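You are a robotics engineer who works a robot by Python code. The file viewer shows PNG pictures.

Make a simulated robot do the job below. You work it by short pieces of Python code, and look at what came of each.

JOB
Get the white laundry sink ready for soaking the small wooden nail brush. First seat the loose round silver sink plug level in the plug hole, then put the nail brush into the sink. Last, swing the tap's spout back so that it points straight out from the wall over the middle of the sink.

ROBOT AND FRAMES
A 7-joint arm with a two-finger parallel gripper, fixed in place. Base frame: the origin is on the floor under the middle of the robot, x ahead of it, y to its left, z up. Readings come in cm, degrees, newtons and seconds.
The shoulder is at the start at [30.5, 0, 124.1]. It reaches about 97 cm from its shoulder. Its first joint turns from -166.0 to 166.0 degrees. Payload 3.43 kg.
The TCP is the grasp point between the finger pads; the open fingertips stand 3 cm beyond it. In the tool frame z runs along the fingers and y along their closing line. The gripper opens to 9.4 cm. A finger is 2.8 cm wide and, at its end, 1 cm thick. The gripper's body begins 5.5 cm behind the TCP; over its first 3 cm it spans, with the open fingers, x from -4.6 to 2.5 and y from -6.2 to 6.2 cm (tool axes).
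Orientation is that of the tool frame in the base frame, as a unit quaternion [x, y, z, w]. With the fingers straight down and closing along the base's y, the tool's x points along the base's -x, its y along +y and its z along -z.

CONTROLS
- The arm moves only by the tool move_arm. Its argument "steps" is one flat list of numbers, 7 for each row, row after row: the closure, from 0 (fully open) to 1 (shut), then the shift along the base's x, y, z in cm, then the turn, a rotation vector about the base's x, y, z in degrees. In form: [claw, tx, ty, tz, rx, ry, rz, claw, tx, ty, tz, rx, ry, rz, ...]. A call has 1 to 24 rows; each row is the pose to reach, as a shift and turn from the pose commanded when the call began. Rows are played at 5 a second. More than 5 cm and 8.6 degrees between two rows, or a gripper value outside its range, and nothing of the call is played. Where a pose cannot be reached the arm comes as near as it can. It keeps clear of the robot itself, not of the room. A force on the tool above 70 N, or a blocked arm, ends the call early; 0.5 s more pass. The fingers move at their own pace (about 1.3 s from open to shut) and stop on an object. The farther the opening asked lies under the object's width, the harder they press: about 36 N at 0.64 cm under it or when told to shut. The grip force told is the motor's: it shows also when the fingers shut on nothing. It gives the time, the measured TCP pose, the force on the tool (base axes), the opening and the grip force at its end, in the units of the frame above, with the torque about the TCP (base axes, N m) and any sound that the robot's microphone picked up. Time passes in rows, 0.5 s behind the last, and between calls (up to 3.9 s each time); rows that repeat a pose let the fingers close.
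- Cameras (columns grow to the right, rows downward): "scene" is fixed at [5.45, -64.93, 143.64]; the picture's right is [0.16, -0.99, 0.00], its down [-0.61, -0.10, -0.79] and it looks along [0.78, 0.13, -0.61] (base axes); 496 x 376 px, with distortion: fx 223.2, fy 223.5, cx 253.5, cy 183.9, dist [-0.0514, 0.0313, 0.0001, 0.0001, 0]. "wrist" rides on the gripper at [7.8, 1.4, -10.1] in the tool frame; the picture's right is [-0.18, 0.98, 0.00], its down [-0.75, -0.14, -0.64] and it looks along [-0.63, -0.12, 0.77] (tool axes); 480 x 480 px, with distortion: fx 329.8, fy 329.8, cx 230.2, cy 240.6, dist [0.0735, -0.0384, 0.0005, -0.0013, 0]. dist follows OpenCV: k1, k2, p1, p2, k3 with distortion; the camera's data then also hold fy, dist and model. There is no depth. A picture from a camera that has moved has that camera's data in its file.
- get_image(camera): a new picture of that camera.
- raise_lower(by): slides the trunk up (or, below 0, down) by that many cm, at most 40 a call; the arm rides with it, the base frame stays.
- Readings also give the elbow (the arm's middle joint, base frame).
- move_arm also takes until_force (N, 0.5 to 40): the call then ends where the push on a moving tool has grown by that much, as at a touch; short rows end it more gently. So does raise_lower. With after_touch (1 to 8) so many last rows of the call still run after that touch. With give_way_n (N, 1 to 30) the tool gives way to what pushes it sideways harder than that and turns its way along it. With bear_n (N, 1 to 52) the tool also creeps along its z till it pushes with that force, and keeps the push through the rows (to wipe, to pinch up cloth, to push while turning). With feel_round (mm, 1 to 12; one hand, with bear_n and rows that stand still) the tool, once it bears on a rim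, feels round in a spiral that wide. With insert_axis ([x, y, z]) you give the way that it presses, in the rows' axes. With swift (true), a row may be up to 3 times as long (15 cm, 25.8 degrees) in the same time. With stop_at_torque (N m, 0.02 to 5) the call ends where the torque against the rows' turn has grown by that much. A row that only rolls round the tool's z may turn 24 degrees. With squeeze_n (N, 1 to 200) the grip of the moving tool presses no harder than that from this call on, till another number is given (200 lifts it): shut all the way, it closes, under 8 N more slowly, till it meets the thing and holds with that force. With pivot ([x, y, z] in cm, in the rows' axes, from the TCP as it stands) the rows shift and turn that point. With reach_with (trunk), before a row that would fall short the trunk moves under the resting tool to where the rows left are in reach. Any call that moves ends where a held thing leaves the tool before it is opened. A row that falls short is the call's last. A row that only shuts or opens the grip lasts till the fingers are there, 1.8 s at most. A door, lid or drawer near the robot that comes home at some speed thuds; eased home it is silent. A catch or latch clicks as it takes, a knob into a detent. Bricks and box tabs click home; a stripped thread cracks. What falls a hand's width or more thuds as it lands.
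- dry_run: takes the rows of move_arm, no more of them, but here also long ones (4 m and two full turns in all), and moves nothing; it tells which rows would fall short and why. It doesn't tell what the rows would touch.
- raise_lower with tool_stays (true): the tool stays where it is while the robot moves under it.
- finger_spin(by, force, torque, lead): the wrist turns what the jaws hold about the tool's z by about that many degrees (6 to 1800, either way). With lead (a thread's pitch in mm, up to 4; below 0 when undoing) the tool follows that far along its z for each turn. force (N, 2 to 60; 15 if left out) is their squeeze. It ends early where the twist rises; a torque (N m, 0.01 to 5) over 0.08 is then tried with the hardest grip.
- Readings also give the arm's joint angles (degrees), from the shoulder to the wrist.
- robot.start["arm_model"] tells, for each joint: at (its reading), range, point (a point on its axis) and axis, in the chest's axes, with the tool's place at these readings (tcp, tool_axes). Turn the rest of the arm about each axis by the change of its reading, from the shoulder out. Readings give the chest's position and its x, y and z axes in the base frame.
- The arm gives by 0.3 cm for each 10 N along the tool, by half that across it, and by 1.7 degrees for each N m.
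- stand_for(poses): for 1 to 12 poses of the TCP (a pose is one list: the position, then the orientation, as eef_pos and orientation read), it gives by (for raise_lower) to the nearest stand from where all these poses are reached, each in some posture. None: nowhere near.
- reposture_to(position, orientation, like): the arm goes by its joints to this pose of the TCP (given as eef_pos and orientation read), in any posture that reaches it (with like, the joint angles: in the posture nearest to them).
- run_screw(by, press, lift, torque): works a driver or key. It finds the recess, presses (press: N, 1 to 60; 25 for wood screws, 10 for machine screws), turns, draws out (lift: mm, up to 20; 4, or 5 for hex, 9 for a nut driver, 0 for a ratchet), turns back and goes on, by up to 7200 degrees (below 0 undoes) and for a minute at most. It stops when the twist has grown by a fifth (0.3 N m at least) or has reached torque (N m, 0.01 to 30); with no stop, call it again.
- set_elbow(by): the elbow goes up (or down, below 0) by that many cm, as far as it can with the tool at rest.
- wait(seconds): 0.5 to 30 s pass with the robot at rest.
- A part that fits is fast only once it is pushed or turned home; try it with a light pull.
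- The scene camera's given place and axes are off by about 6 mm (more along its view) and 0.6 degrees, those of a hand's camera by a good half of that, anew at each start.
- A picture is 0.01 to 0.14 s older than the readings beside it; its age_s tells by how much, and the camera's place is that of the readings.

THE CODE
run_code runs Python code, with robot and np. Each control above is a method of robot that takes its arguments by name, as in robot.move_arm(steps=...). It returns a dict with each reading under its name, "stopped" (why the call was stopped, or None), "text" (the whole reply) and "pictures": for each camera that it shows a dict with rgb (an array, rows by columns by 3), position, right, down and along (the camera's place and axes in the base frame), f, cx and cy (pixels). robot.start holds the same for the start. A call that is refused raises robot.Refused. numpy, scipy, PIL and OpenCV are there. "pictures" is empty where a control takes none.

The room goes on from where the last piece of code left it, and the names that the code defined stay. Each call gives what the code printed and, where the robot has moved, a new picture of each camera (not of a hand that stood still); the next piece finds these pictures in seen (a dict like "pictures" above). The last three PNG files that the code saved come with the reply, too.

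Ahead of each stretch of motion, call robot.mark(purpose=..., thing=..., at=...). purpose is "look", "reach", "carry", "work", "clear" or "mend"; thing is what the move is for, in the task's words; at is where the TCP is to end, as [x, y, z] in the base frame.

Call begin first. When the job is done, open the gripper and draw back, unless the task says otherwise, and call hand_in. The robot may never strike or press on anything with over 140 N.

Request:
begin()

```text
The code runs in /workdir/runs/start0.
t: 0.0
eef_pos: [69.73, 1.47, 126.11]
orientation: [0.0, 1.0, -0.001, -0.001]
ft_force: [-1.1, -0.3, 0.5]
wrist_torque: [-0.02, -0.01, 0.02]
grip_width: 9.4
finger_force: 0.0
joint angles: [50.1, 95.7, -56.7, 119.7, 113.2, -115.2, 76.5]
elbow: [58.32, -28.59, 130.36]
trunk travel left (down, up): [-35.6, 13.4]
chest position: [30.67, 0.03, 123.91]
chest axes: [[1.0, 0.0, -0.0015], [0.0, 1.0, 0.0002], [0.0015, -0.0002, 1.0]]
at 0 s; pictures: scene, wrist
```

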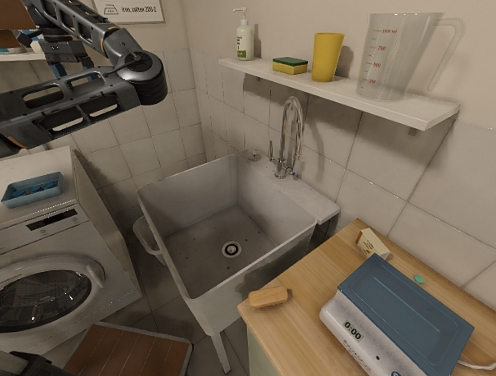

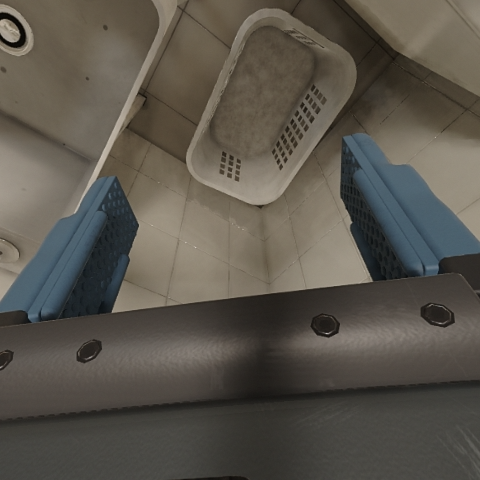

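```python
import cv2, json
from PIL import Image
print(robot.start.keys())
for k,v in robot.start.items():
    if k!='pictures': print(k,v)
for k,p in robot.start['pictures'].items():
    print(k,{a:b for a,b in p.items() if a!='rgb'})
S0=robot.start['pictures']['scene']; W0=robot.start['pictures']['wrist']
def crop(p,box,s,name):
    im=Image.fromarray(p['rgb']).crop(box)
    im=im.resize((im.width*s,im.height*s),Image.BICUBIC); im.save(name)
crop(S0,(0,0,496,376),3,'a.png')
crop(S0,(220,80,350,230),7,'b.png')
crop(W0,(0,0,480,480),2,'c.png')
```

```text
dict_keys(['stopped', 'text', 't', 'eef_pos', 'orientation', 'ft_force', 'wrist_torque', 'grip_width', 'finger_force', 'joint angles', 'elbow', 'trunk travel left (down, up)', 'chest position', 'chest axes', 'pictures', 'arm_model'])
stopped None
text t: 0.0
eef_pos: [69.73, 1.47, 126.11]
orientation: [0.0, 1.0, -0.001, -0.001]
ft_force: [-1.1, -0.3, 0.5]
wrist_torque: [-0.02, -0.01, 0.02]
grip_width: 9.4
finger_force: 0.0
joint angles: [50.1, 95.7, -56.7, 119.7, 113.2, -115.2, 76.5]
elbow: [58.32, -28.59, 130.36]
trunk travel left (down, up): [-35.6, 13.4]
chest position: [30.67, 0.03, 123.91]
chest axes: [[1.0, 0.0, -0.0015], [0.0, 1.0, 0.0002], [0.0015, -0.0002, 1.0]]
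t 0.0
eef_pos [69.73, 1.47, 126.11]
orientation [0.0, 1.0, -0.001, -0.001]
ft_force [-1.1, -0.3, 0.5]
wrist_torque [-0.02, -0.01, 0.02]
grip_width 9.4
finger_force 0.0
joint angles [50.1, 95.7, -56.7, 119.7, 113.2, -115.2, 76.5]
elbow [58.32, -28.59, 130.36]
trunk travel left (down, up) [-35.6, 13.4]
chest position [30.67, 0.03, 123.91]
chest axes [[1.0, 0.0, -0.0015], [0.0, 1.0, 0.0002], [0.0015, -0.0002, 1.0]]
arm_model {'at': [50.09, 95.69, -56.73, 119.69, 113.16, -115.16, 76.52], 'range': [[-164.0, 164.0], [-84.0, 124.0], [-147.0, 147.0], [2.0, 147.0], [-164.0, 164.0], [-115.0, 115.0], [-172.0, 172.0]], 'point': [[-0.2, 0.03, 10.13], [-0.19, 0.03, 0.13], [7.52, -9.19, 1.34], [27.88, -28.46, 6.3], [33.62, -19.86, 12.56], [38.72, 1.52, 22.89], [38.73, 1.52, 15.89]], 'axis': [[0.0015, -0.0002, -1.0], [-0.7671, -0.6416, -0.001], [0.6383, -0.7633, 0.1003], [-0.4752, -0.2882, 0.8313], [0.21, 0.8804, 0.4252], [0.9725, -0.2329, 0.002], [0.002, -0.0004, -1.0]], 'slides': [False, False, False, False, False, False, False], 'tcp': [38.76, 1.51, 2.39], 'tool_axes': [[-1.0, -0.0002, -0.002], [-0.0002, 1.0, -0.0004], [0.002, -0.0004, -1.0]]}
scene {'position': array([  5.45, -64.93, 143.64]), 'right': array([ 0.1636, -0.9865,  0.    ]), 'down': array([-0.6066, -0.1006, -0.7886]), 'along': array([ 0.778 ,  0.129 , -0.6149]), 'f': 223.2, 'cx': 253.5, 'cy': 183.9, 'fy': 223.5, 'dist': array([-0.0514,  0.0313,  0.0001,  0.0001,  0.    ]), 'model': 'radial', 'age_s': 0.033}
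wrist {'position': array([ 61.86,   2.76, 136.24]), 'right': array([ 1.820e-01,  9.833e-01, -9.000e-04]), 'down': array([ 0.7548, -0.1391,  0.6411]), 'along': array([ 0.6302, -0.1174, -0.7675]), 'f': 329.8, 'cx': 230.2, 'cy': 240.6, 'fy': 329.8, 'dist': array([ 0.0735, -0.0384,  0.0005, -0.0013,  0.    ]), 'model': 'radial', 'age_s': 0.021}
at 0 s; pictures: a.png, b.png, c.png
```

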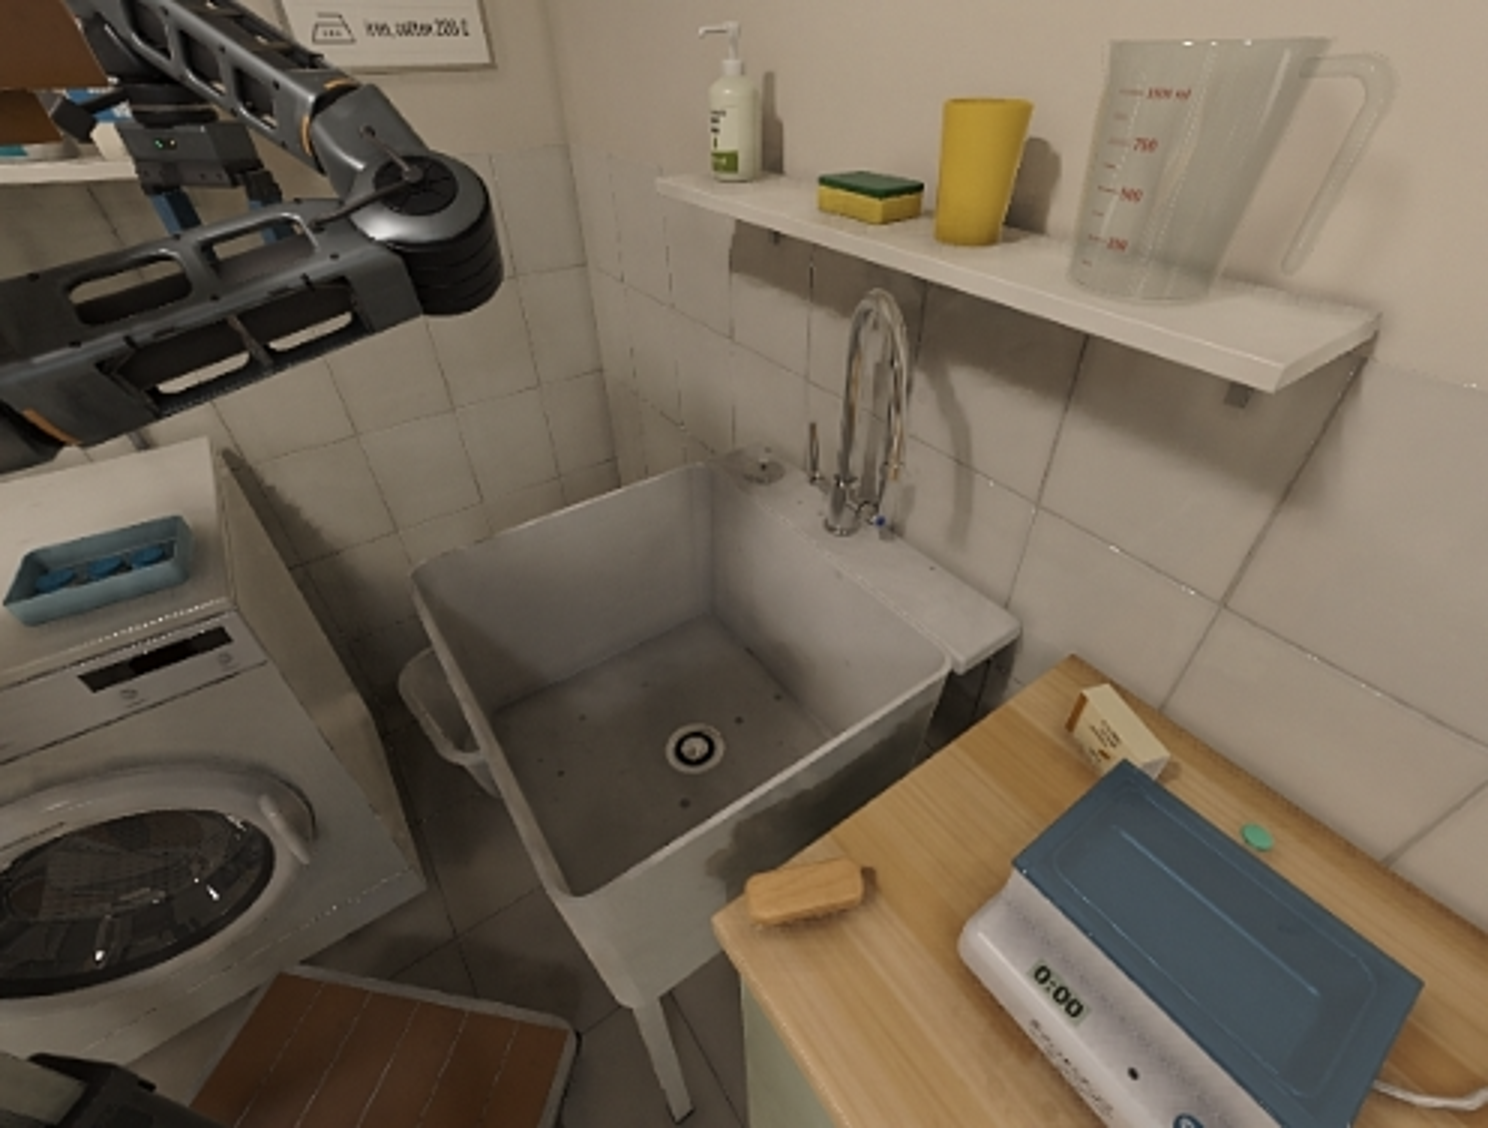

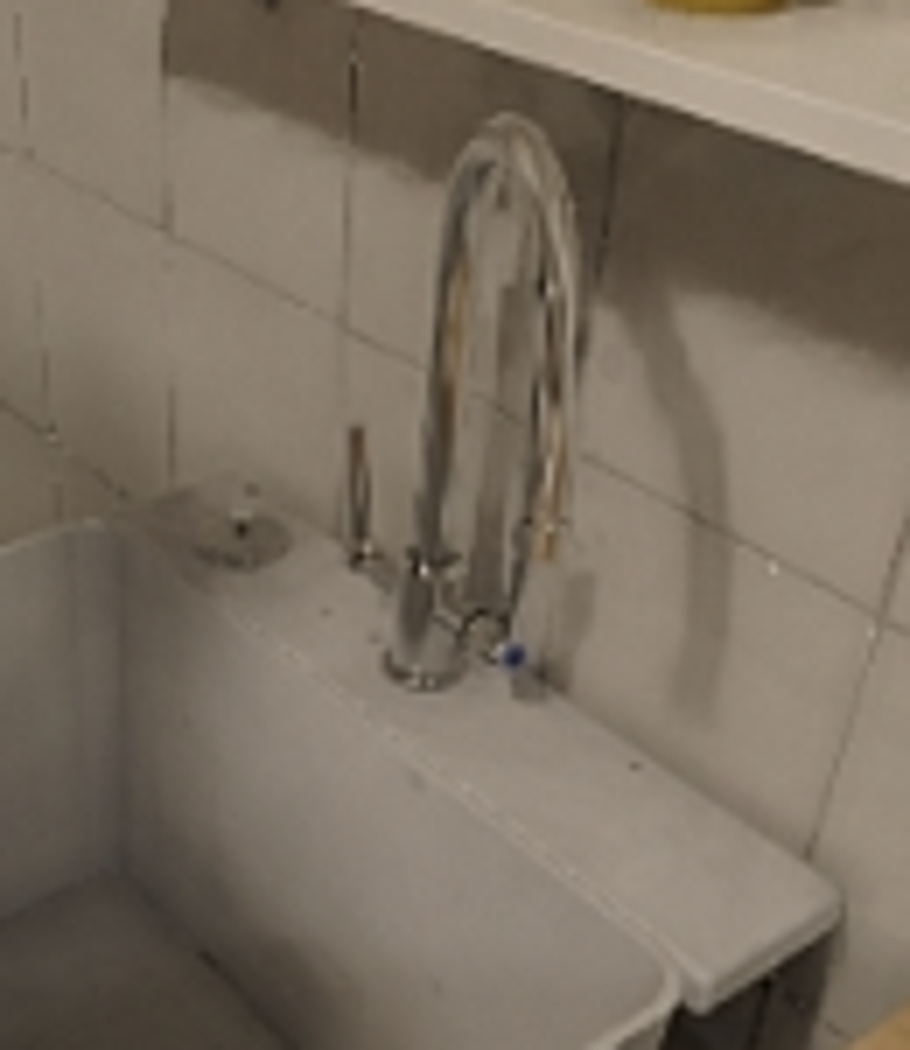

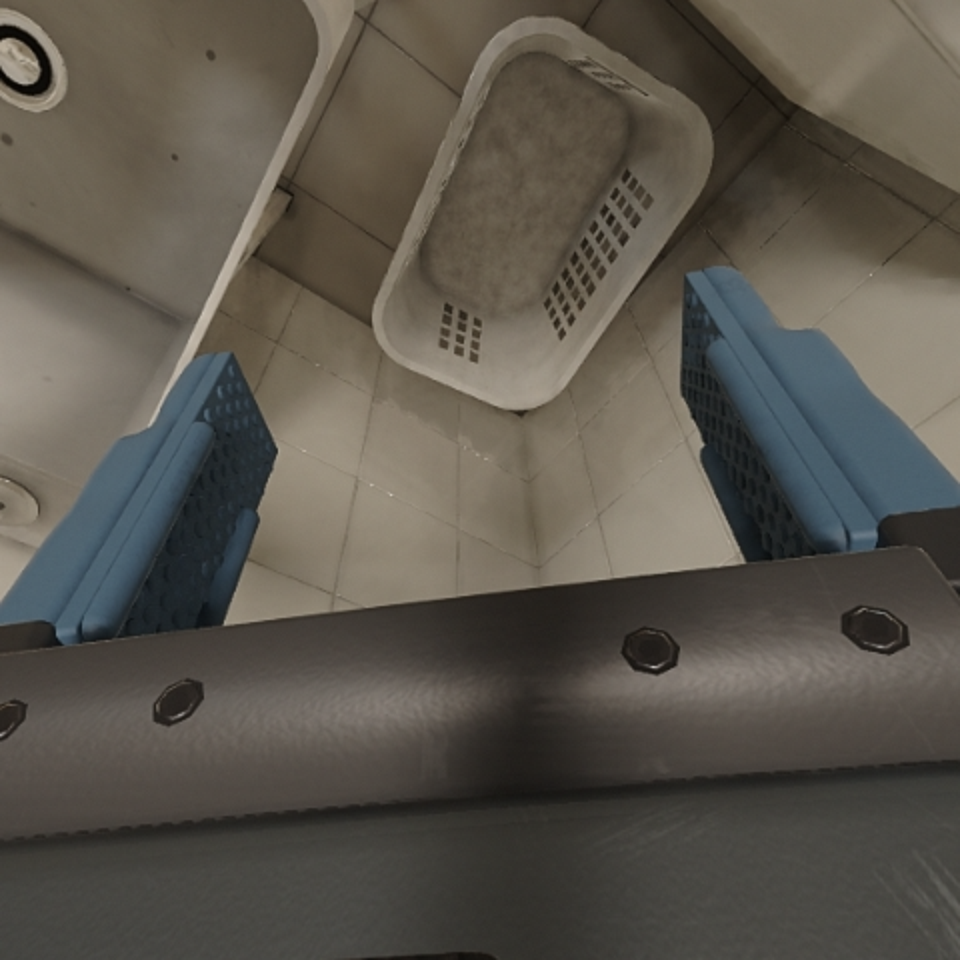

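```python
from scipy.spatial.transform import Rotation as R
np.set_printoptions(precision=2,suppress=True)
def K(p): return np.array([[p['f'],0,p['cx']],[0,p.get('fy',p['f']),p['cy']],[0,0,1.]])
def ray(p,u,v):
    n=cv2.undistortPoints(np.array([[[u,v]]],float),K(p),np.array(p['dist'],float))[0,0]
    d=n[0]*np.array(p['right'])+n[1]*np.array(p['down'])+np.array(p['along'])
    return np.array(p['position'],float),d/np.linalg.norm(d)
def atz(p,u,v,z):
    o,d=ray(p,u,v); return o+d*(z-o[2])/d[2]
def proj(p,X):
    X=np.atleast_2d(np.array(X,float))-p['position']
    c=np.stack([X@p['right'],X@p['down'],X@p['along']],1)
    uv,_=cv2.projectPoints(c,np.zeros(3),np.zeros(3),K(p),np.array(p['dist'],float))
    return uv[:,0]
def tri(*obs):
    A=np.zeros((3,3));b=np.zeros(3);rs=[]
    for p,u,v in obs:
        o,d=ray(p,u,v);M=np.eye(3)-np.outer(d,d);A+=M;b+=M@o;rs.append((o,M))
    X=np.linalg.solve(A,b)
    return X,[round(float(np.linalg.norm(M@(X-o))),2) for o,M in rs]
print('drain',tri((S0,231.2,249.1),(W0,8.5,30)))
print('plug',tri((S0,254,157),(W0,1,251)))
print('front-left corner',tri((S0,138,190),(W0,166,10)))
for z in (86,88,90,92):
    print(z,[atz(S0,u/3,v/3,z) for u,v in [(412,570),(705,462),(950,665),(572,900),(1020,625),(760,440)]])
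crop(S0,(200,220,300,320),9,'a.png')
crop(W0,(0,200,100,300),9,'b.png')
crop(W0,(0,0,100,100),9,'c.png')
```

```text
drain (array([ 65.51, -44.01,  55.77]), [0.59, 0.59])
plug (array([ 97.38, -49.7 ,  86.95]), [0.51, 0.51])
front-left corner (array([65.85, -6.43, 86.06]), [0.76, 0.76])
86 [array([66.57, -6.45, 86.  ]), array([101.17, -39.54,  86.  ]), array([ 60.99, -77.92,  86.  ]), array([ 28.47, -44.92,  86.  ]), array([ 69.11, -86.88,  86.  ]), array([110.28, -47.46,  86.  ])]
88 [array([64.45, -8.48, 88.  ]), array([ 97.85, -40.42,  88.  ]), array([ 59.06, -77.47,  88.  ]), array([ 27.67, -45.61,  88.  ]), array([ 66.9 , -86.12,  88.  ]), array([106.65, -48.06,  88.  ])]
90 [array([ 62.33, -10.51,  90.  ]), array([ 94.52, -41.3 ,  90.  ]), array([ 57.13, -77.01,  90.  ]), array([ 26.87, -46.31,  90.  ]), array([ 64.69, -85.36,  90.  ]), array([103.01, -48.67,  90.  ])]
92 [array([ 60.21, -12.54,  92.  ]), array([ 91.2 , -42.18,  92.  ]), array([ 55.21, -76.56,  92.  ]), array([ 26.08, -47.  ,  92.  ]), array([ 62.49, -84.6 ,  92.  ]), array([ 99.37, -49.28,  92.  ])]
at 0 s; pictures: a.png, b.png, c.png
```

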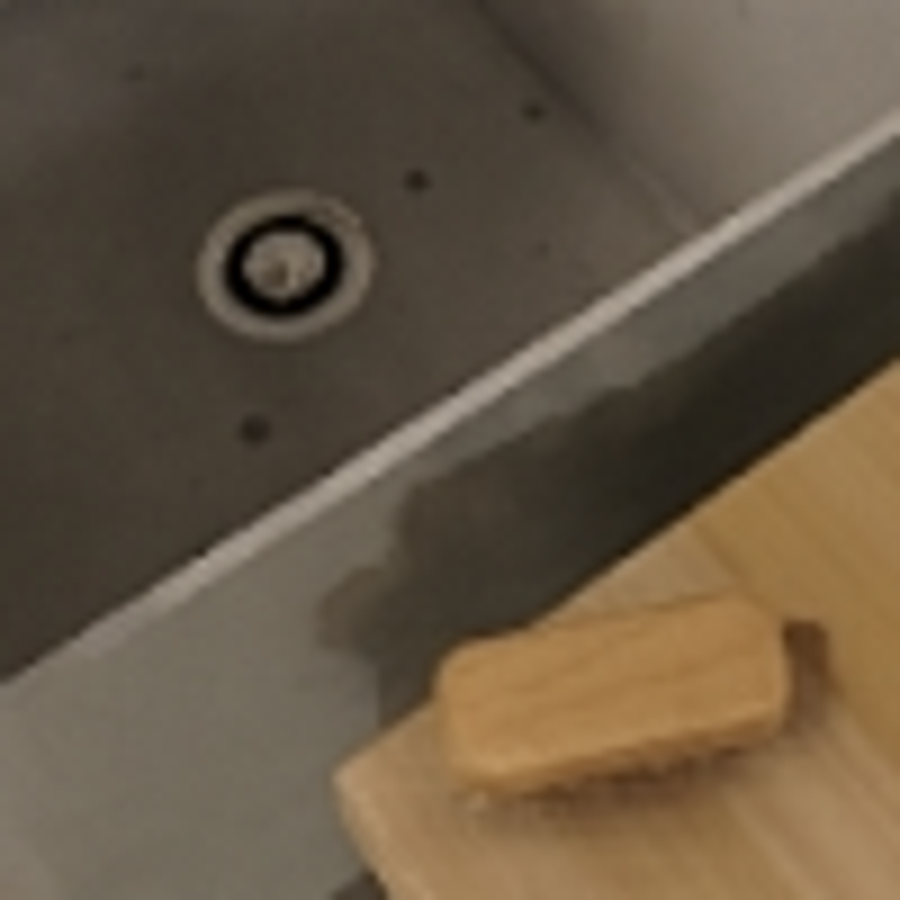

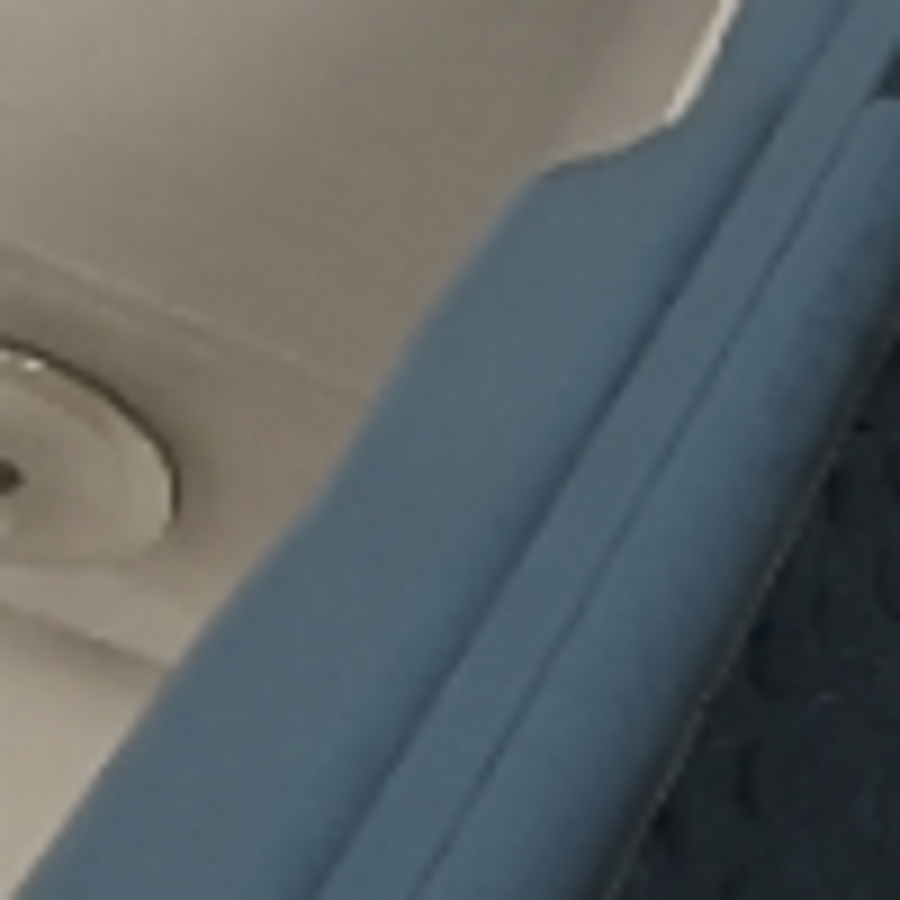

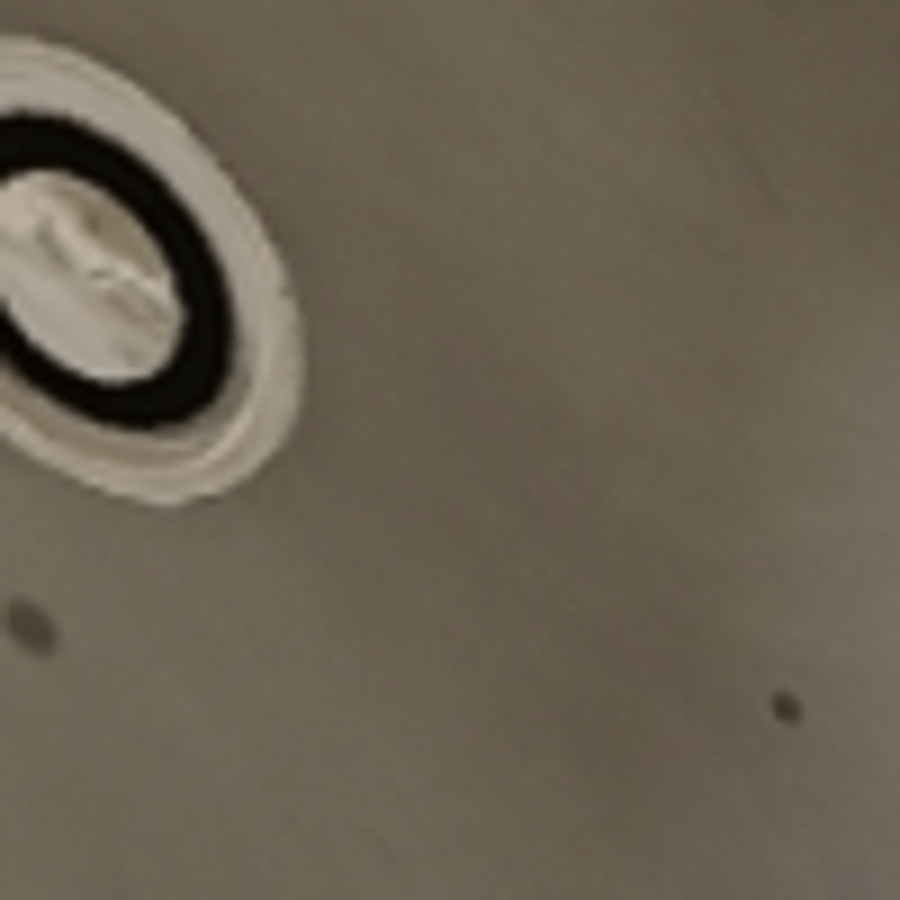

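```python
# wall direction from horizontal lines in the scene picture
def hdir(p,a,b):
    n=np.cross(ray(p,*a)[1],ray(p,*b)[1]); d=np.cross(n,[0,0,1]); return np.degrees(np.arctan2(d[1],d[0]))%180
t=lambda u,v:(u/3-.33,v/3-.33)
print('shelf front',hdir(S0,t(657,181),t(1277,368)))
print('sink back',hdir(S0,t(715,466),t(950,660)))
print('sink front',hdir(S0,t(412,582),t(560,893)))
print('sink right',hdir(S0,t(590,895),t(945,675)),'left',hdir(S0,t(425,562),t(695,463)))
print('counter left',hdir(S0,t(713,917),t(1073,655)),'counter back',hdir(S0,t(1073,655),t(1487,928)))
print('tile',hdir(S0,t(1040,503),t(1487,745)))
ang=np.radians(-44.5)
U=np.array([np.cos(ang),np.sin(ang),0]);V=np.array([-np.sin(ang),np.cos(ang),0]);Z=np.array([0,0,1.])
def uvz(X): X=np.array(X);return np.array([X@U,X@V,X[2]])
def xyz(u,v,z): return u*U+v*V+z*Z
def atu(p,a,b,u):
    o,d=ray(p,a,b); return o+d*(u-o@U)/(d@U)
for n,(a,b) in dict(shelfR=(1378,315),ledgeR=(1020,625),brk=(1260,395),brkL=(790,240)).items(): print(n,uvz(atu(S0,*t(a,b),110.5)))
zs=atu(S0,*t(1378,315),110.5)[2]
for n,(a,b) in dict(shelfFR=(1277,368),shelfFL=(657,181),soap=(735,178)).items(): print(n,uvz(atz(S0,*t(a,b),zs)))
for n,(a,b) in dict(FL=(412,570),BL=(705,462),BR=(950,665),FR=(572,900),tap=(842,525),plug=(763,472)).items(): print(n,uvz(atz(S0,*t(a,b),86)))
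print('drain',uvz([65.5,-44,55.8]),'tcp',uvz(robot.start['eef_pos']),'shoulder',uvz([30.5,0,124]),'scene',uvz(S0['position']))
for z in (86,88,90,92): print(z,uvz(atz(S0,*t(1073,655),z)),uvz(atz(S0,*t(713,917),z)),uvz(atz(S0,*t(805,887),z+3)))
```

```text
shelf front 44.45020664203906
sink back 43.53082684147845
sink front 45.338898254601425
sink right 134.3185644021164 left 136.3850171042918
counter left 135.31884692079163 counter back 46.131279413696106
tile 44.506893589593844
shelfR [110.5  -30.59 128.77]
ledgeR [110.5  -13.22  85.75]
brk [110.5  -26.27 121.32]
brkL [110.5   34.69 121.44]
shelfFR [ 94.85 -30.61 128.77]
shelfFL [ 96.23  45.07 128.77]
soap [105.73  40.83 128.77]
FL [51.94 42.36 86.  ]
BL [99.91 43.09 86.  ]
BR [ 98.14 -12.66  86.  ]
FR [ 51.76 -11.96  86.  ]
tap [106.48  15.61  86.  ]
plug [105.93  34.65  86.  ]
drain [77.56 14.53 55.8 ] tcp [ 48.7   49.92 126.11] shoulder [ 21.75  21.38 124.  ] scene [ 49.4  -42.49 143.64]
86 [111.12 -20.28  86.  ] [ 60.71 -20.12  86.  ] [ 67.48 -23.71  89.  ]
88 [108.97 -21.05  88.  ] [ 60.32 -20.9   88.  ] [ 66.81 -24.39  91.  ]
90 [106.83 -21.82  90.  ] [ 59.93 -21.67  90.  ] [ 66.15 -25.08  93.  ]
92 [104.69 -22.59  92.  ] [ 59.53 -22.45  92.  ] [ 65.49 -25.77  95.  ]
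at 0 s; pictures: none, as the robot has not moved
```

```python
from scipy.spatial.transform import Slerp
from scipy.interpolate import CubicSpline
def ori(lean,yaw=0):
    # lean: fingertips toward the wall; yaw about vertical, relative to the sink frame
    a=np.radians(lean); z=np.sin(a)*U-np.cos(a)*Z; y=V; x=np.cross(y,z)
    return R.from_rotvec([0,0,np.radians(yaw)])*R.from_matrix(np.stack([x,y,z],1))
last=robot.start
st=dict(p=np.array(last['eef_pos'],float),r=R.from_quat(last['orientation']),c=0.0)
def plan(pts,r1=None,c1=None,vmax=4.0,wmax=7.0,nmin=3,p0=None,r0=None,hold=0):
    p0=st['p'] if p0 is None else p0; r0=st['r'] if r0 is None else r0
    r1=r0 if r1 is None else r1; c0=st['c']; c1=c0 if c1 is None else c1
    P=np.array([p0]+[np.array(q,float) for q in pts])
    d=np.r_[0,np.cumsum(np.maximum(np.linalg.norm(np.diff(P,axis=0),axis=1),1e-6))]
    cs=CubicSpline(d/d[-1],P,bc_type='natural')
    rv=(r1*r0.inv()).as_rotvec(degrees=True)
    for n in range(nmin,25):
        tt=np.arange(1,n+1)/n
        w=np.minimum(1,np.minimum(np.arange(n)+.7,n-np.arange(n)-.5)/min(3,n/2)); s=np.cumsum(w)/w.sum()
        Q=cs(s); ds=np.diff(np.r_[0,s])
        if np.linalg.norm(np.diff(np.vstack([p0,Q]),axis=0),axis=1).max()<=vmax and ds.max()*np.linalg.norm(rv)<=wmax: break
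    rows=[[c0+(c1-c0)*si,*(q-p0),*(rv*si)] for si,q in zip(s,Q)]
    rows+= [rows[-1]]*hold
    return rows
flat=lambda rows:[float(x) for r in rows for x in r]
def show(r):
    print(r['text']); print('uvz',uvz(r['eef_pos']),'elbow',uvz(r['elbow']))
def play(rows,**kw):
    global last
    r=robot.move_arm(steps=flat(rows),**kw); last=r
    if r['stopped']:
        st['p']=np.array(r['eef_pos'],float); st['r']=R.from_quat(r['orientation'])
    else:
        st['p']=st['p']+np.array(rows[-1][1:4]); st['r']=R.from_rotvec(rows[-1][4:7],degrees=True)*st['r']
    st['c']=rows[-1][0]
    show(r); return r
for lean in (15,20,25,30,35):
    q=ori(lean).as_quat()
    print(lean,robot.stand_for(poses=[list(xyz(104,33.5,91))+list(q)])['text'])
    print('   ',robot.stand_for(poses=[list(xyz(104,33.5,91))+list(q),list(xyz(77,14.5,59))+list(q)])['text'])
rows=plan([xyz(86,34,100),xyz(104,33.5,91)],ori(30))
print(len(rows),robot.dry_run(steps=flat(rows)))
```

```text
15 by: None
    by: None
20 by: None
    by: None
25 by: None
    by: None
30 by: None
    by: None
35 by: -10.0
    by: -10.0
21 {'stopped': None, 'text': 'every row is in reach', 'every row is in reach': '', 'pictures': {}}
at 0 s; pictures: scene, wrist
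```

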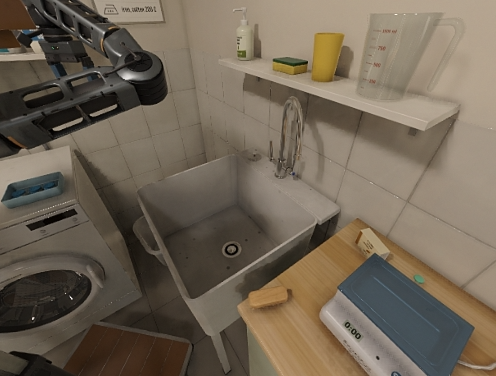

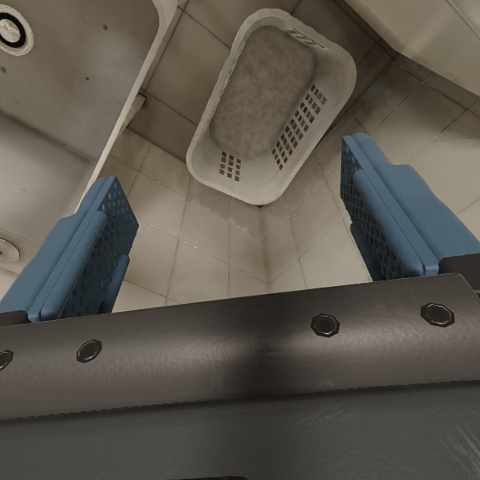

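```python
AM=robot.start['arm_model']
def fk(q,chest):
    pts=[np.array(p,float) for p in AM['point']]+[np.array(AM['tcp'],float)]
    ax=[np.array(a,float) for a in AM['axis']]; T=np.array(AM['tool_axes'],float).T
    for i in range(7):
        Ri=R.from_rotvec(ax[i]/np.linalg.norm(ax[i])*np.radians(q[i]-AM['at'][i]))
        for j in range(i+1,8): pts[j]=pts[i]+Ri.apply(pts[j]-pts[i])
        for j in range(i+1,7): ax[j]=Ri.apply(ax[j])
        T=Ri.as_matrix()@T
    return np.array(pts)+chest,T
P,T=fk(AM['at'],np.array(robot.start['chest position']))
print(P,np.linalg.norm(P[3]-P[1]),np.linalg.norm(P[5]-P[3]),np.linalg.norm(P[7]-P[5]))
for q4 in (2,10,20,30,40,50):
    q=list(AM['at']);q[3]=q4;P,_=fk(q,0);print(q4,np.linalg.norm(P[5]-P[1]))
def dry(poses):
    rows=[[0.5,*(p-st['p']),*((r*st['r'].inv()).as_rotvec(degrees=True))] for p,r in poses]
    return robot.dry_run(steps=flat(rows))['text']
for lean in (20,25,30,35):
    o=ori(lean)
    print(lean,dry([(xyz(86,34,100),o),(xyz(104,33.5,90),o),(xyz(100,33.5,98),o),(xyz(80,18,85),o),(xyz(77,14.5,58),o)]))
```

```text
[[ 30.47   0.06 134.04]
 [ 30.48   0.06 124.04]
 [ 38.19  -9.16 125.25]
 [ 58.55 -28.43 130.21]
 [ 64.29 -19.83 136.47]
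 [ 69.39   1.55 146.8 ]
 [ 69.4    1.55 139.8 ]
 [ 69.43   1.54 126.3 ]] 40.46818379912793 35.93792008450128 20.500041463372717
2 76.12956038559813
10 76.39702413743835
20 76.20981222273366
30 75.44466172791549
40 74.10745968307282
50 72.20850091964019
20 would fall short: row 2 (row 2: the arm is stretched; short by 0.9 cm and 0.0 degrees; another posture of the arm reaches the last pose; with reach_with the robot looks for a place from which the rows are in reach)
25 every row is in reach
30 every row is in reach
35 every row is in reach
at 0 s; pictures: scene, wrist
```

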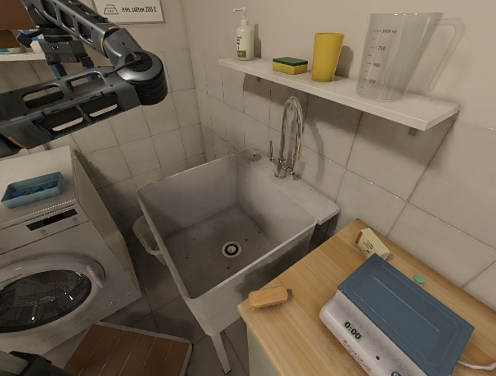

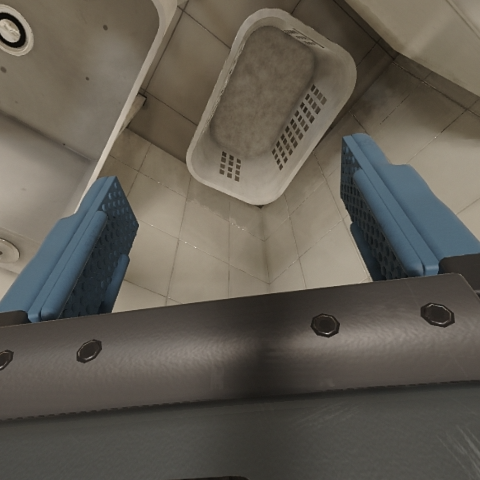

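```python
tgt=xyz(91,33.5,98)
robot.mark(purpose='reach',thing='round silver sink plug',at=[float(x) for x in xyz(104.3,33.5,91)])
rows=plan([tgt],ori(28),c1=0.3)
print(len(rows)); r=play(rows)
```

```text
17
t: 4.5
eef_pos: [88.23, -39.97, 98.22]
orientation: [0.365, 0.899, -0.091, 0.222]
ft_force: [0.3, 0.3, 0.1]
wrist_torque: [0.02, -0.02, 0.04]
grip_width: 6.69
finger_force: 0.2
joint angles: [73.5, 82.9, -92.5, 85.8, 58.8, -72.5, 61.4]
elbow: [45.59, -37.19, 118.97]
joints allow a turn about the tool's z of: [210.0, -240.0]
trunk travel left (down, up): [-35.6, 13.4]
chest position: [30.68, -0.2, 123.88]
chest axes: [[1.0, 0.0, -0.0015], [0.0, 1.0, 0.0008], [0.0015, -0.0008, 1.0]]
uvz [90.95 33.33 98.22] elbow [ 58.58   5.43 118.97]
at 5 s; pictures: scene, wrist
```

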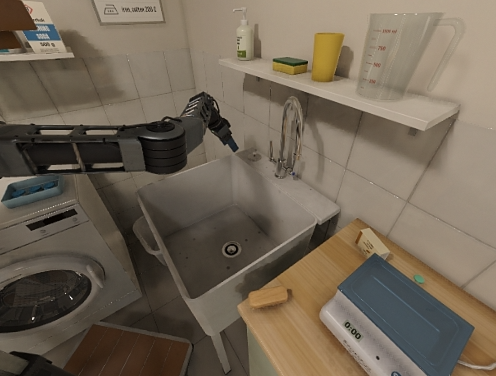

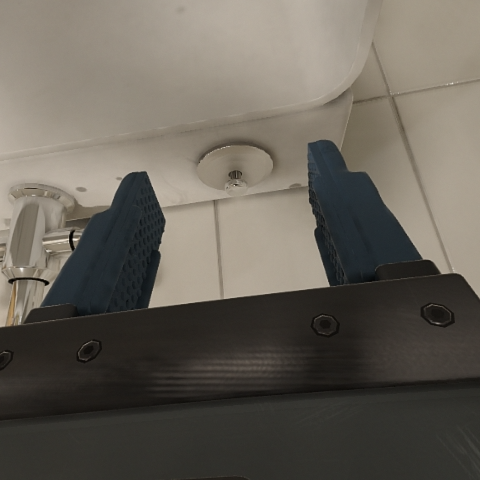

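```python
W1=seen['wrist'];S1=seen['scene']
crop(W1,(185,120,285,220),10,'a.png')
crop(S1,(215,125,275,175),16,'b.png')
crop(W1,(0,0,480,330),3,'c.png')
print({a:b for a,b in W1.items() if a!='rgb'}, uvz(W1['position']))
```

```text
{'position': array([ 81.  , -30.79, 103.45]), 'right': array([0.8 , 0.59, 0.08]), 'down': array([ 0.17, -0.36,  0.92]), 'along': array([ 0.57, -0.72, -0.38]), 'f': 329.8, 'cx': 230.2, 'cy': 240.6, 'fy': 329.8, 'dist': array([ 0.07, -0.04,  0.  , -0.  ,  0.  ]), 'model': 'radial', 'age_s': 0.049} [ 79.35  34.81 103.45]
at 5 s; pictures: a.png, b.png, c.png
```

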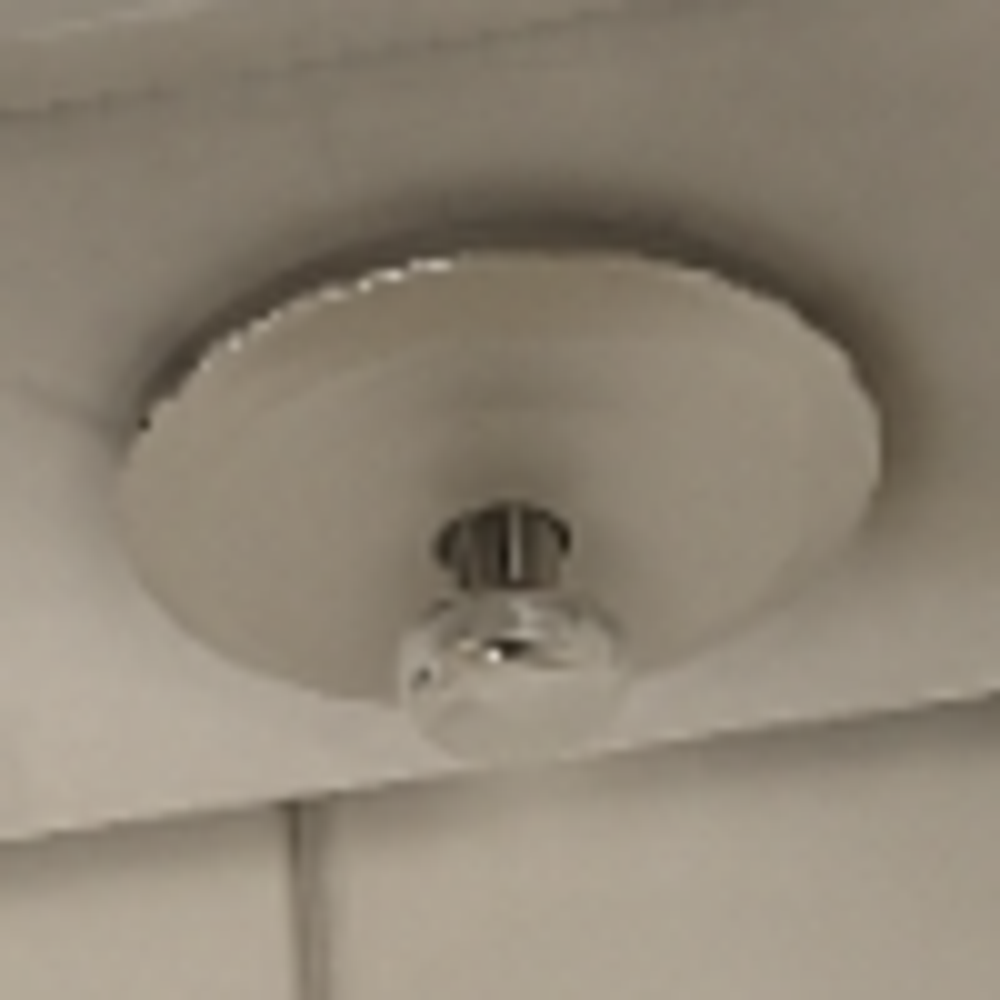

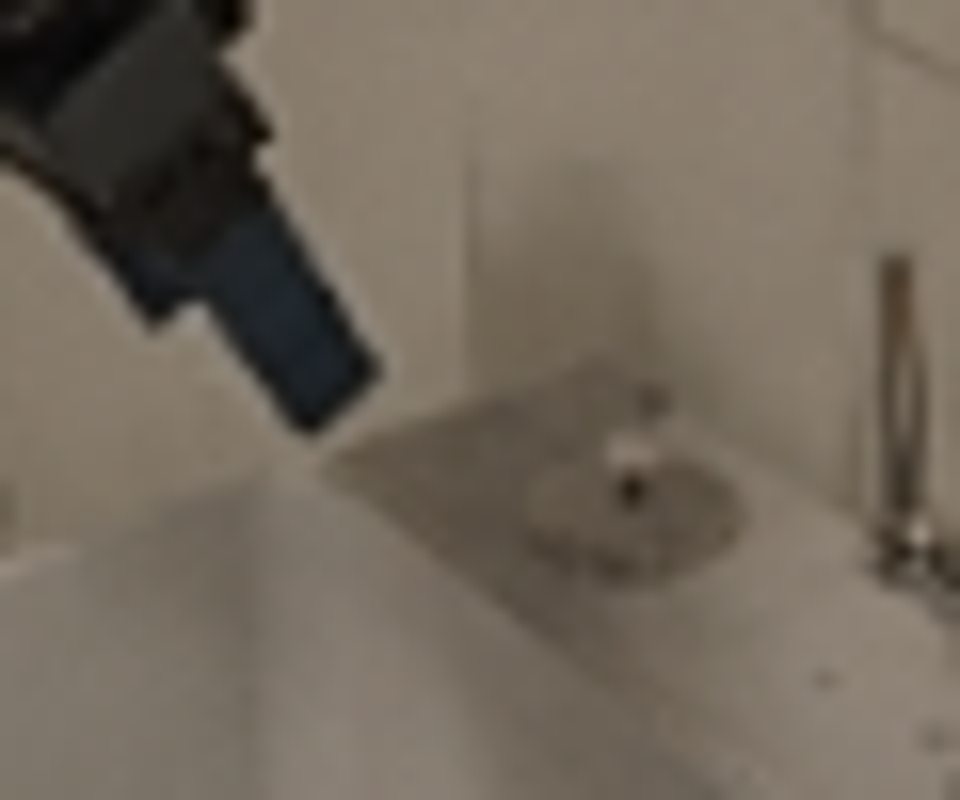

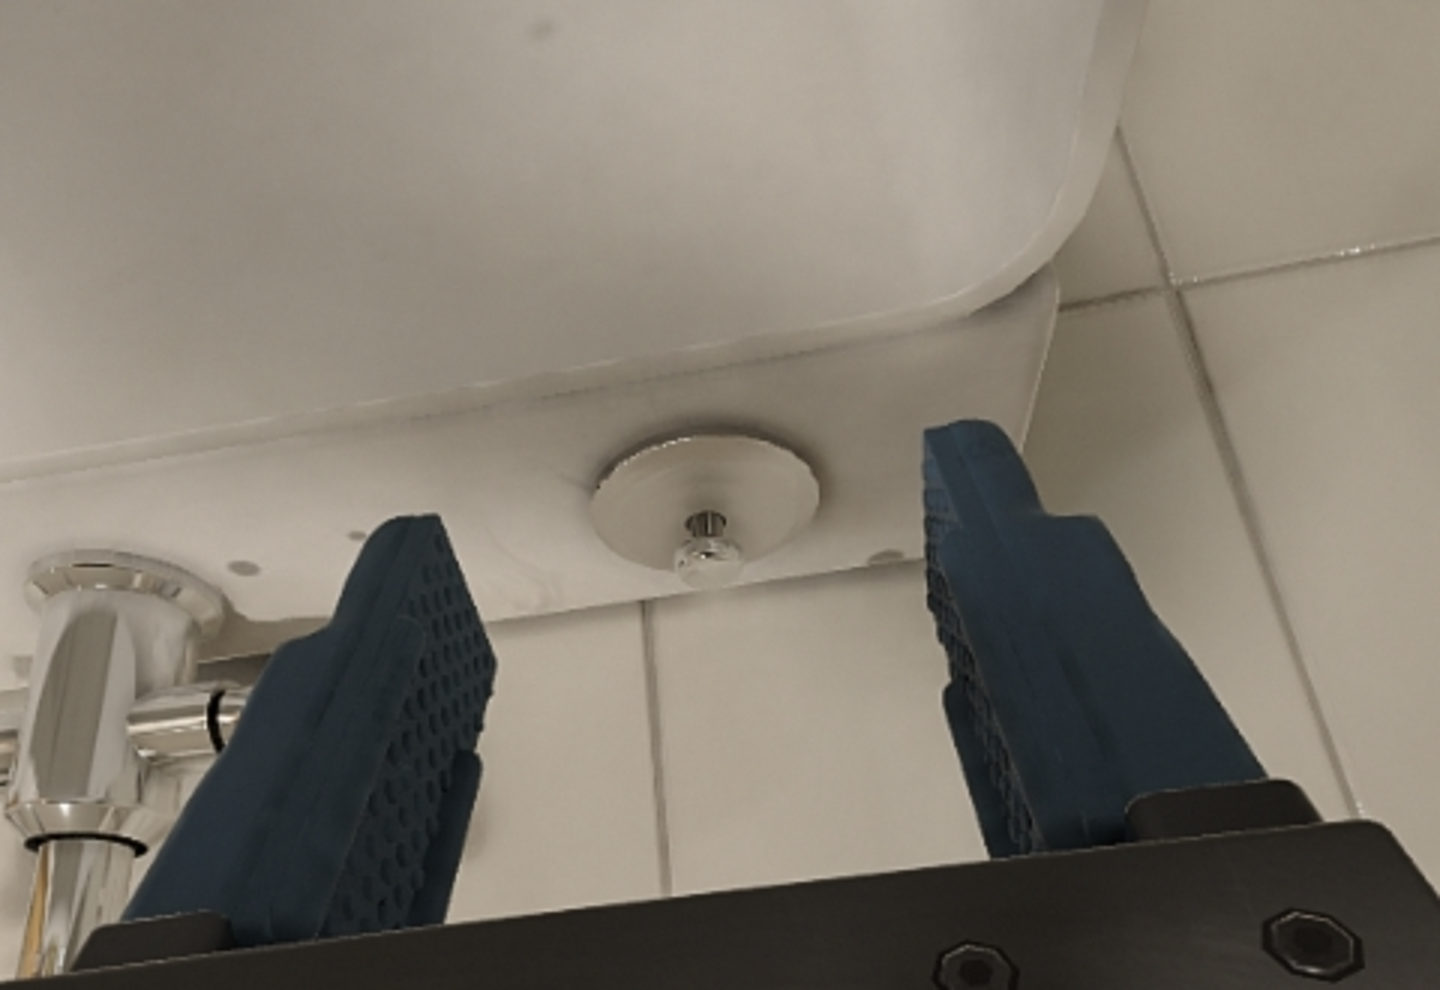

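```python
def tool(r,x): return np.array(r['eef_pos'])+R.from_quat(r['orientation']).apply(x)
r1=last
h=r1['grip_width']/2
for sx in (1.4,-1.4):
    for y in (-h-1,-h,h,h+1):
        print(sx,y,proj(S1,tool(r1,[sx,y,3])),proj(W1,tool(r1,[sx,y,3])))
print('seen scene',(215+312/16-.5,125+440/16-.5),(215+385/16-.5,125+375/16-.5))
print('seen wrist',t(440,513),t(497,660),t(923,430))
for n,obs in dict(stem=[(S1,253.9,155.0),(W1,235,176)],stem0=[(W0,0.3,252.5),(W1,235,176)],knob=[(S1,254.1,152.9),(W1,235.8,187.1)],
   spot=[(S1,215+655/16-.5,125+400/16-.5),(W1,*t(886,556))],spot2=[(S1,215+824/16-.5,125+680/16-.5),(W1,*t(357,536))],spot3=[(S1,215+936/16-.5,125+740/16-.5),(W1,*t(243,568))],
   tapbase=[(S1,220+424/7-.5,80+664/7-.5),(W1,*t(125,600))]).items():
    X,e=tri(*obs);print(n,X,uvz(X),e)
# disc rim as level circle at several heights, both wrist views
rim1=[(185+a/10-.5,120+b/10-.5) for a,b in [(120,490),(150,422),(235,342),(335,290),(440,260),(560,250),(700,273),(800,320),(865,385),(881,450),(850,540),(760,622),(660,672),(370,700),(260,675),(165,610)]]
rim0=[(a/9-.5,200+b/9-.5) for a,b in [(0,350),(60,370),(120,408),(160,455),(172,500),(160,535),(110,558),(40,562)]]
def circ(P):
    A=np.c_[2*P[:,:2],np.ones(len(P))];s=np.linalg.lstsq(A,(P[:,:2]**2).sum(1),rcond=None)[0]
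    r=np.sqrt(s[2]+s[:2]@s[:2]);return s[:2],round(r,2),round(np.std(np.linalg.norm(P[:,:2]-s[:2],axis=1)),3)
for z in (85.5,86,86.5,87,87.5):
    print(z,circ(np.array([uvz(atz(W1,*p,z)) for p in rim1])),circ(np.array([uvz(atz(W0,*p,z)) for p in rim0])))
```

```text
1.4 -4.345000000000001 [[233.83 155.18]] [[126.31 179.42]]
1.4 -3.345 [[232.58 154.22]] [[148.07 175.85]]
1.4 3.345 [[224.64 148.13]] [[301.47 149.47]]
1.4 4.345000000000001 [[223.51 147.26]] [[326.15 145.03]]
-1.4 -4.345000000000001 [[238.57 150.76]] [[148.24 228.61]]
-1.4 -3.345 [[237.3  149.84]] [[167.67 225.69]]
-1.4 3.345 [[229.18 143.95]] [[304.11 204.91]]
-1.4 4.345000000000001 [[228.02 143.12]] [[325.91 201.55]]
seen scene (234.0, 152.0) (238.5625, 147.9375)
seen wrist (146.33666666666664, 170.67) (165.33666666666664, 219.67) (307.3366666666667, 143.00333333333333)
stem [ 97.36 -49.63  87.79] [104.23  32.84  87.79] [0.74, 0.74]
stem0 [ 97.17 -49.58  86.96] [104.05  32.74  86.96] [0.09, 0.09]
knob [ 97.43 -49.73  88.88] [104.35  32.82  88.88] [0.77, 0.77]
spot [104.9  -49.27  86.59] [109.35  38.39  86.59] [0.74, 0.74]
spot2 [ 89.55 -56.41  86.72] [103.41  22.53  86.72] [0.77, 0.77]
spot3 [ 87.26 -59.84  86.63] [104.18  18.49  86.63] [0.74, 0.74]
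tapbase [ 84.71 -63.13  86.82] [104.67  14.34  86.82] [0.77, 0.77]
85.5 (array([105.36,  32.59]), np.float64(3.55), np.float64(0.02)) (array([105.11,  32.34]), np.float64(3.29), np.float64(0.024))
86 (array([104.64,  32.65]), np.float64(3.46), np.float64(0.019)) (array([104.49,  32.47]), np.float64(3.26), np.float64(0.024))
86.5 (array([103.92,  32.72]), np.float64(3.36), np.float64(0.019)) (array([103.87,  32.6 ]), np.float64(3.22), np.float64(0.024))
87 (array([103.19,  32.78]), np.float64(3.26), np.float64(0.018)) (array([103.25,  32.72]), np.float64(3.19), np.float64(0.024))
87.5 (array([102.47,  32.84]), np.float64(3.16), np.float64(0.018)) (array([102.63,  32.85]), np.float64(3.16), np.float64(0.023))
at 5 s; pictures: none, as the robot has not moved
```

```python
rows=plan([xyz(102.2,32.9,93.8)],c1=0.56,vmax=3.0)
print(len(rows)); r2=play(rows)
W2=r2['pictures'].get('wrist') or robot.get_image(camera='wrist')['pictures']['wrist']
S2=r2['pictures'].get('scene') or robot.get_image(camera='scene')['pictures']['scene']
crop(W2,(120,30,320,250),5,'a.png')
crop(S2,(225,125,285,175),16,'b.png')
```

```text
7
t: 6.3
eef_pos: [95.63, -48.08, 93.93]
orientation: [0.366, 0.898, -0.091, 0.226]
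ft_force: [-0.2, -0.2, -0.2]
wrist_torque: [-0.01, 0.01, -0.01]
grip_width: 4.2
finger_force: 0.0
joint angles: [59.4, 79.8, -90.0, 50.3, 64.0, -61.0, 41.3]
elbow: [54.07, -32.14, 116.84]
joints allow a turn about the tool's z of: [140.0, -210.0]
trunk travel left (down, up): [-35.6, 13.4]
chest position: [30.7, -0.21, 123.85]
chest axes: [[1.0, -0.0001, -0.0016], [0.0001, 1.0, 0.0008], [0.0016, -0.0008, 1.0]]
uvz [101.91  32.73  93.93] elbow [ 61.09  14.97 116.84]
at 6 s; pictures: scene, wrist, a.png, b.png
```

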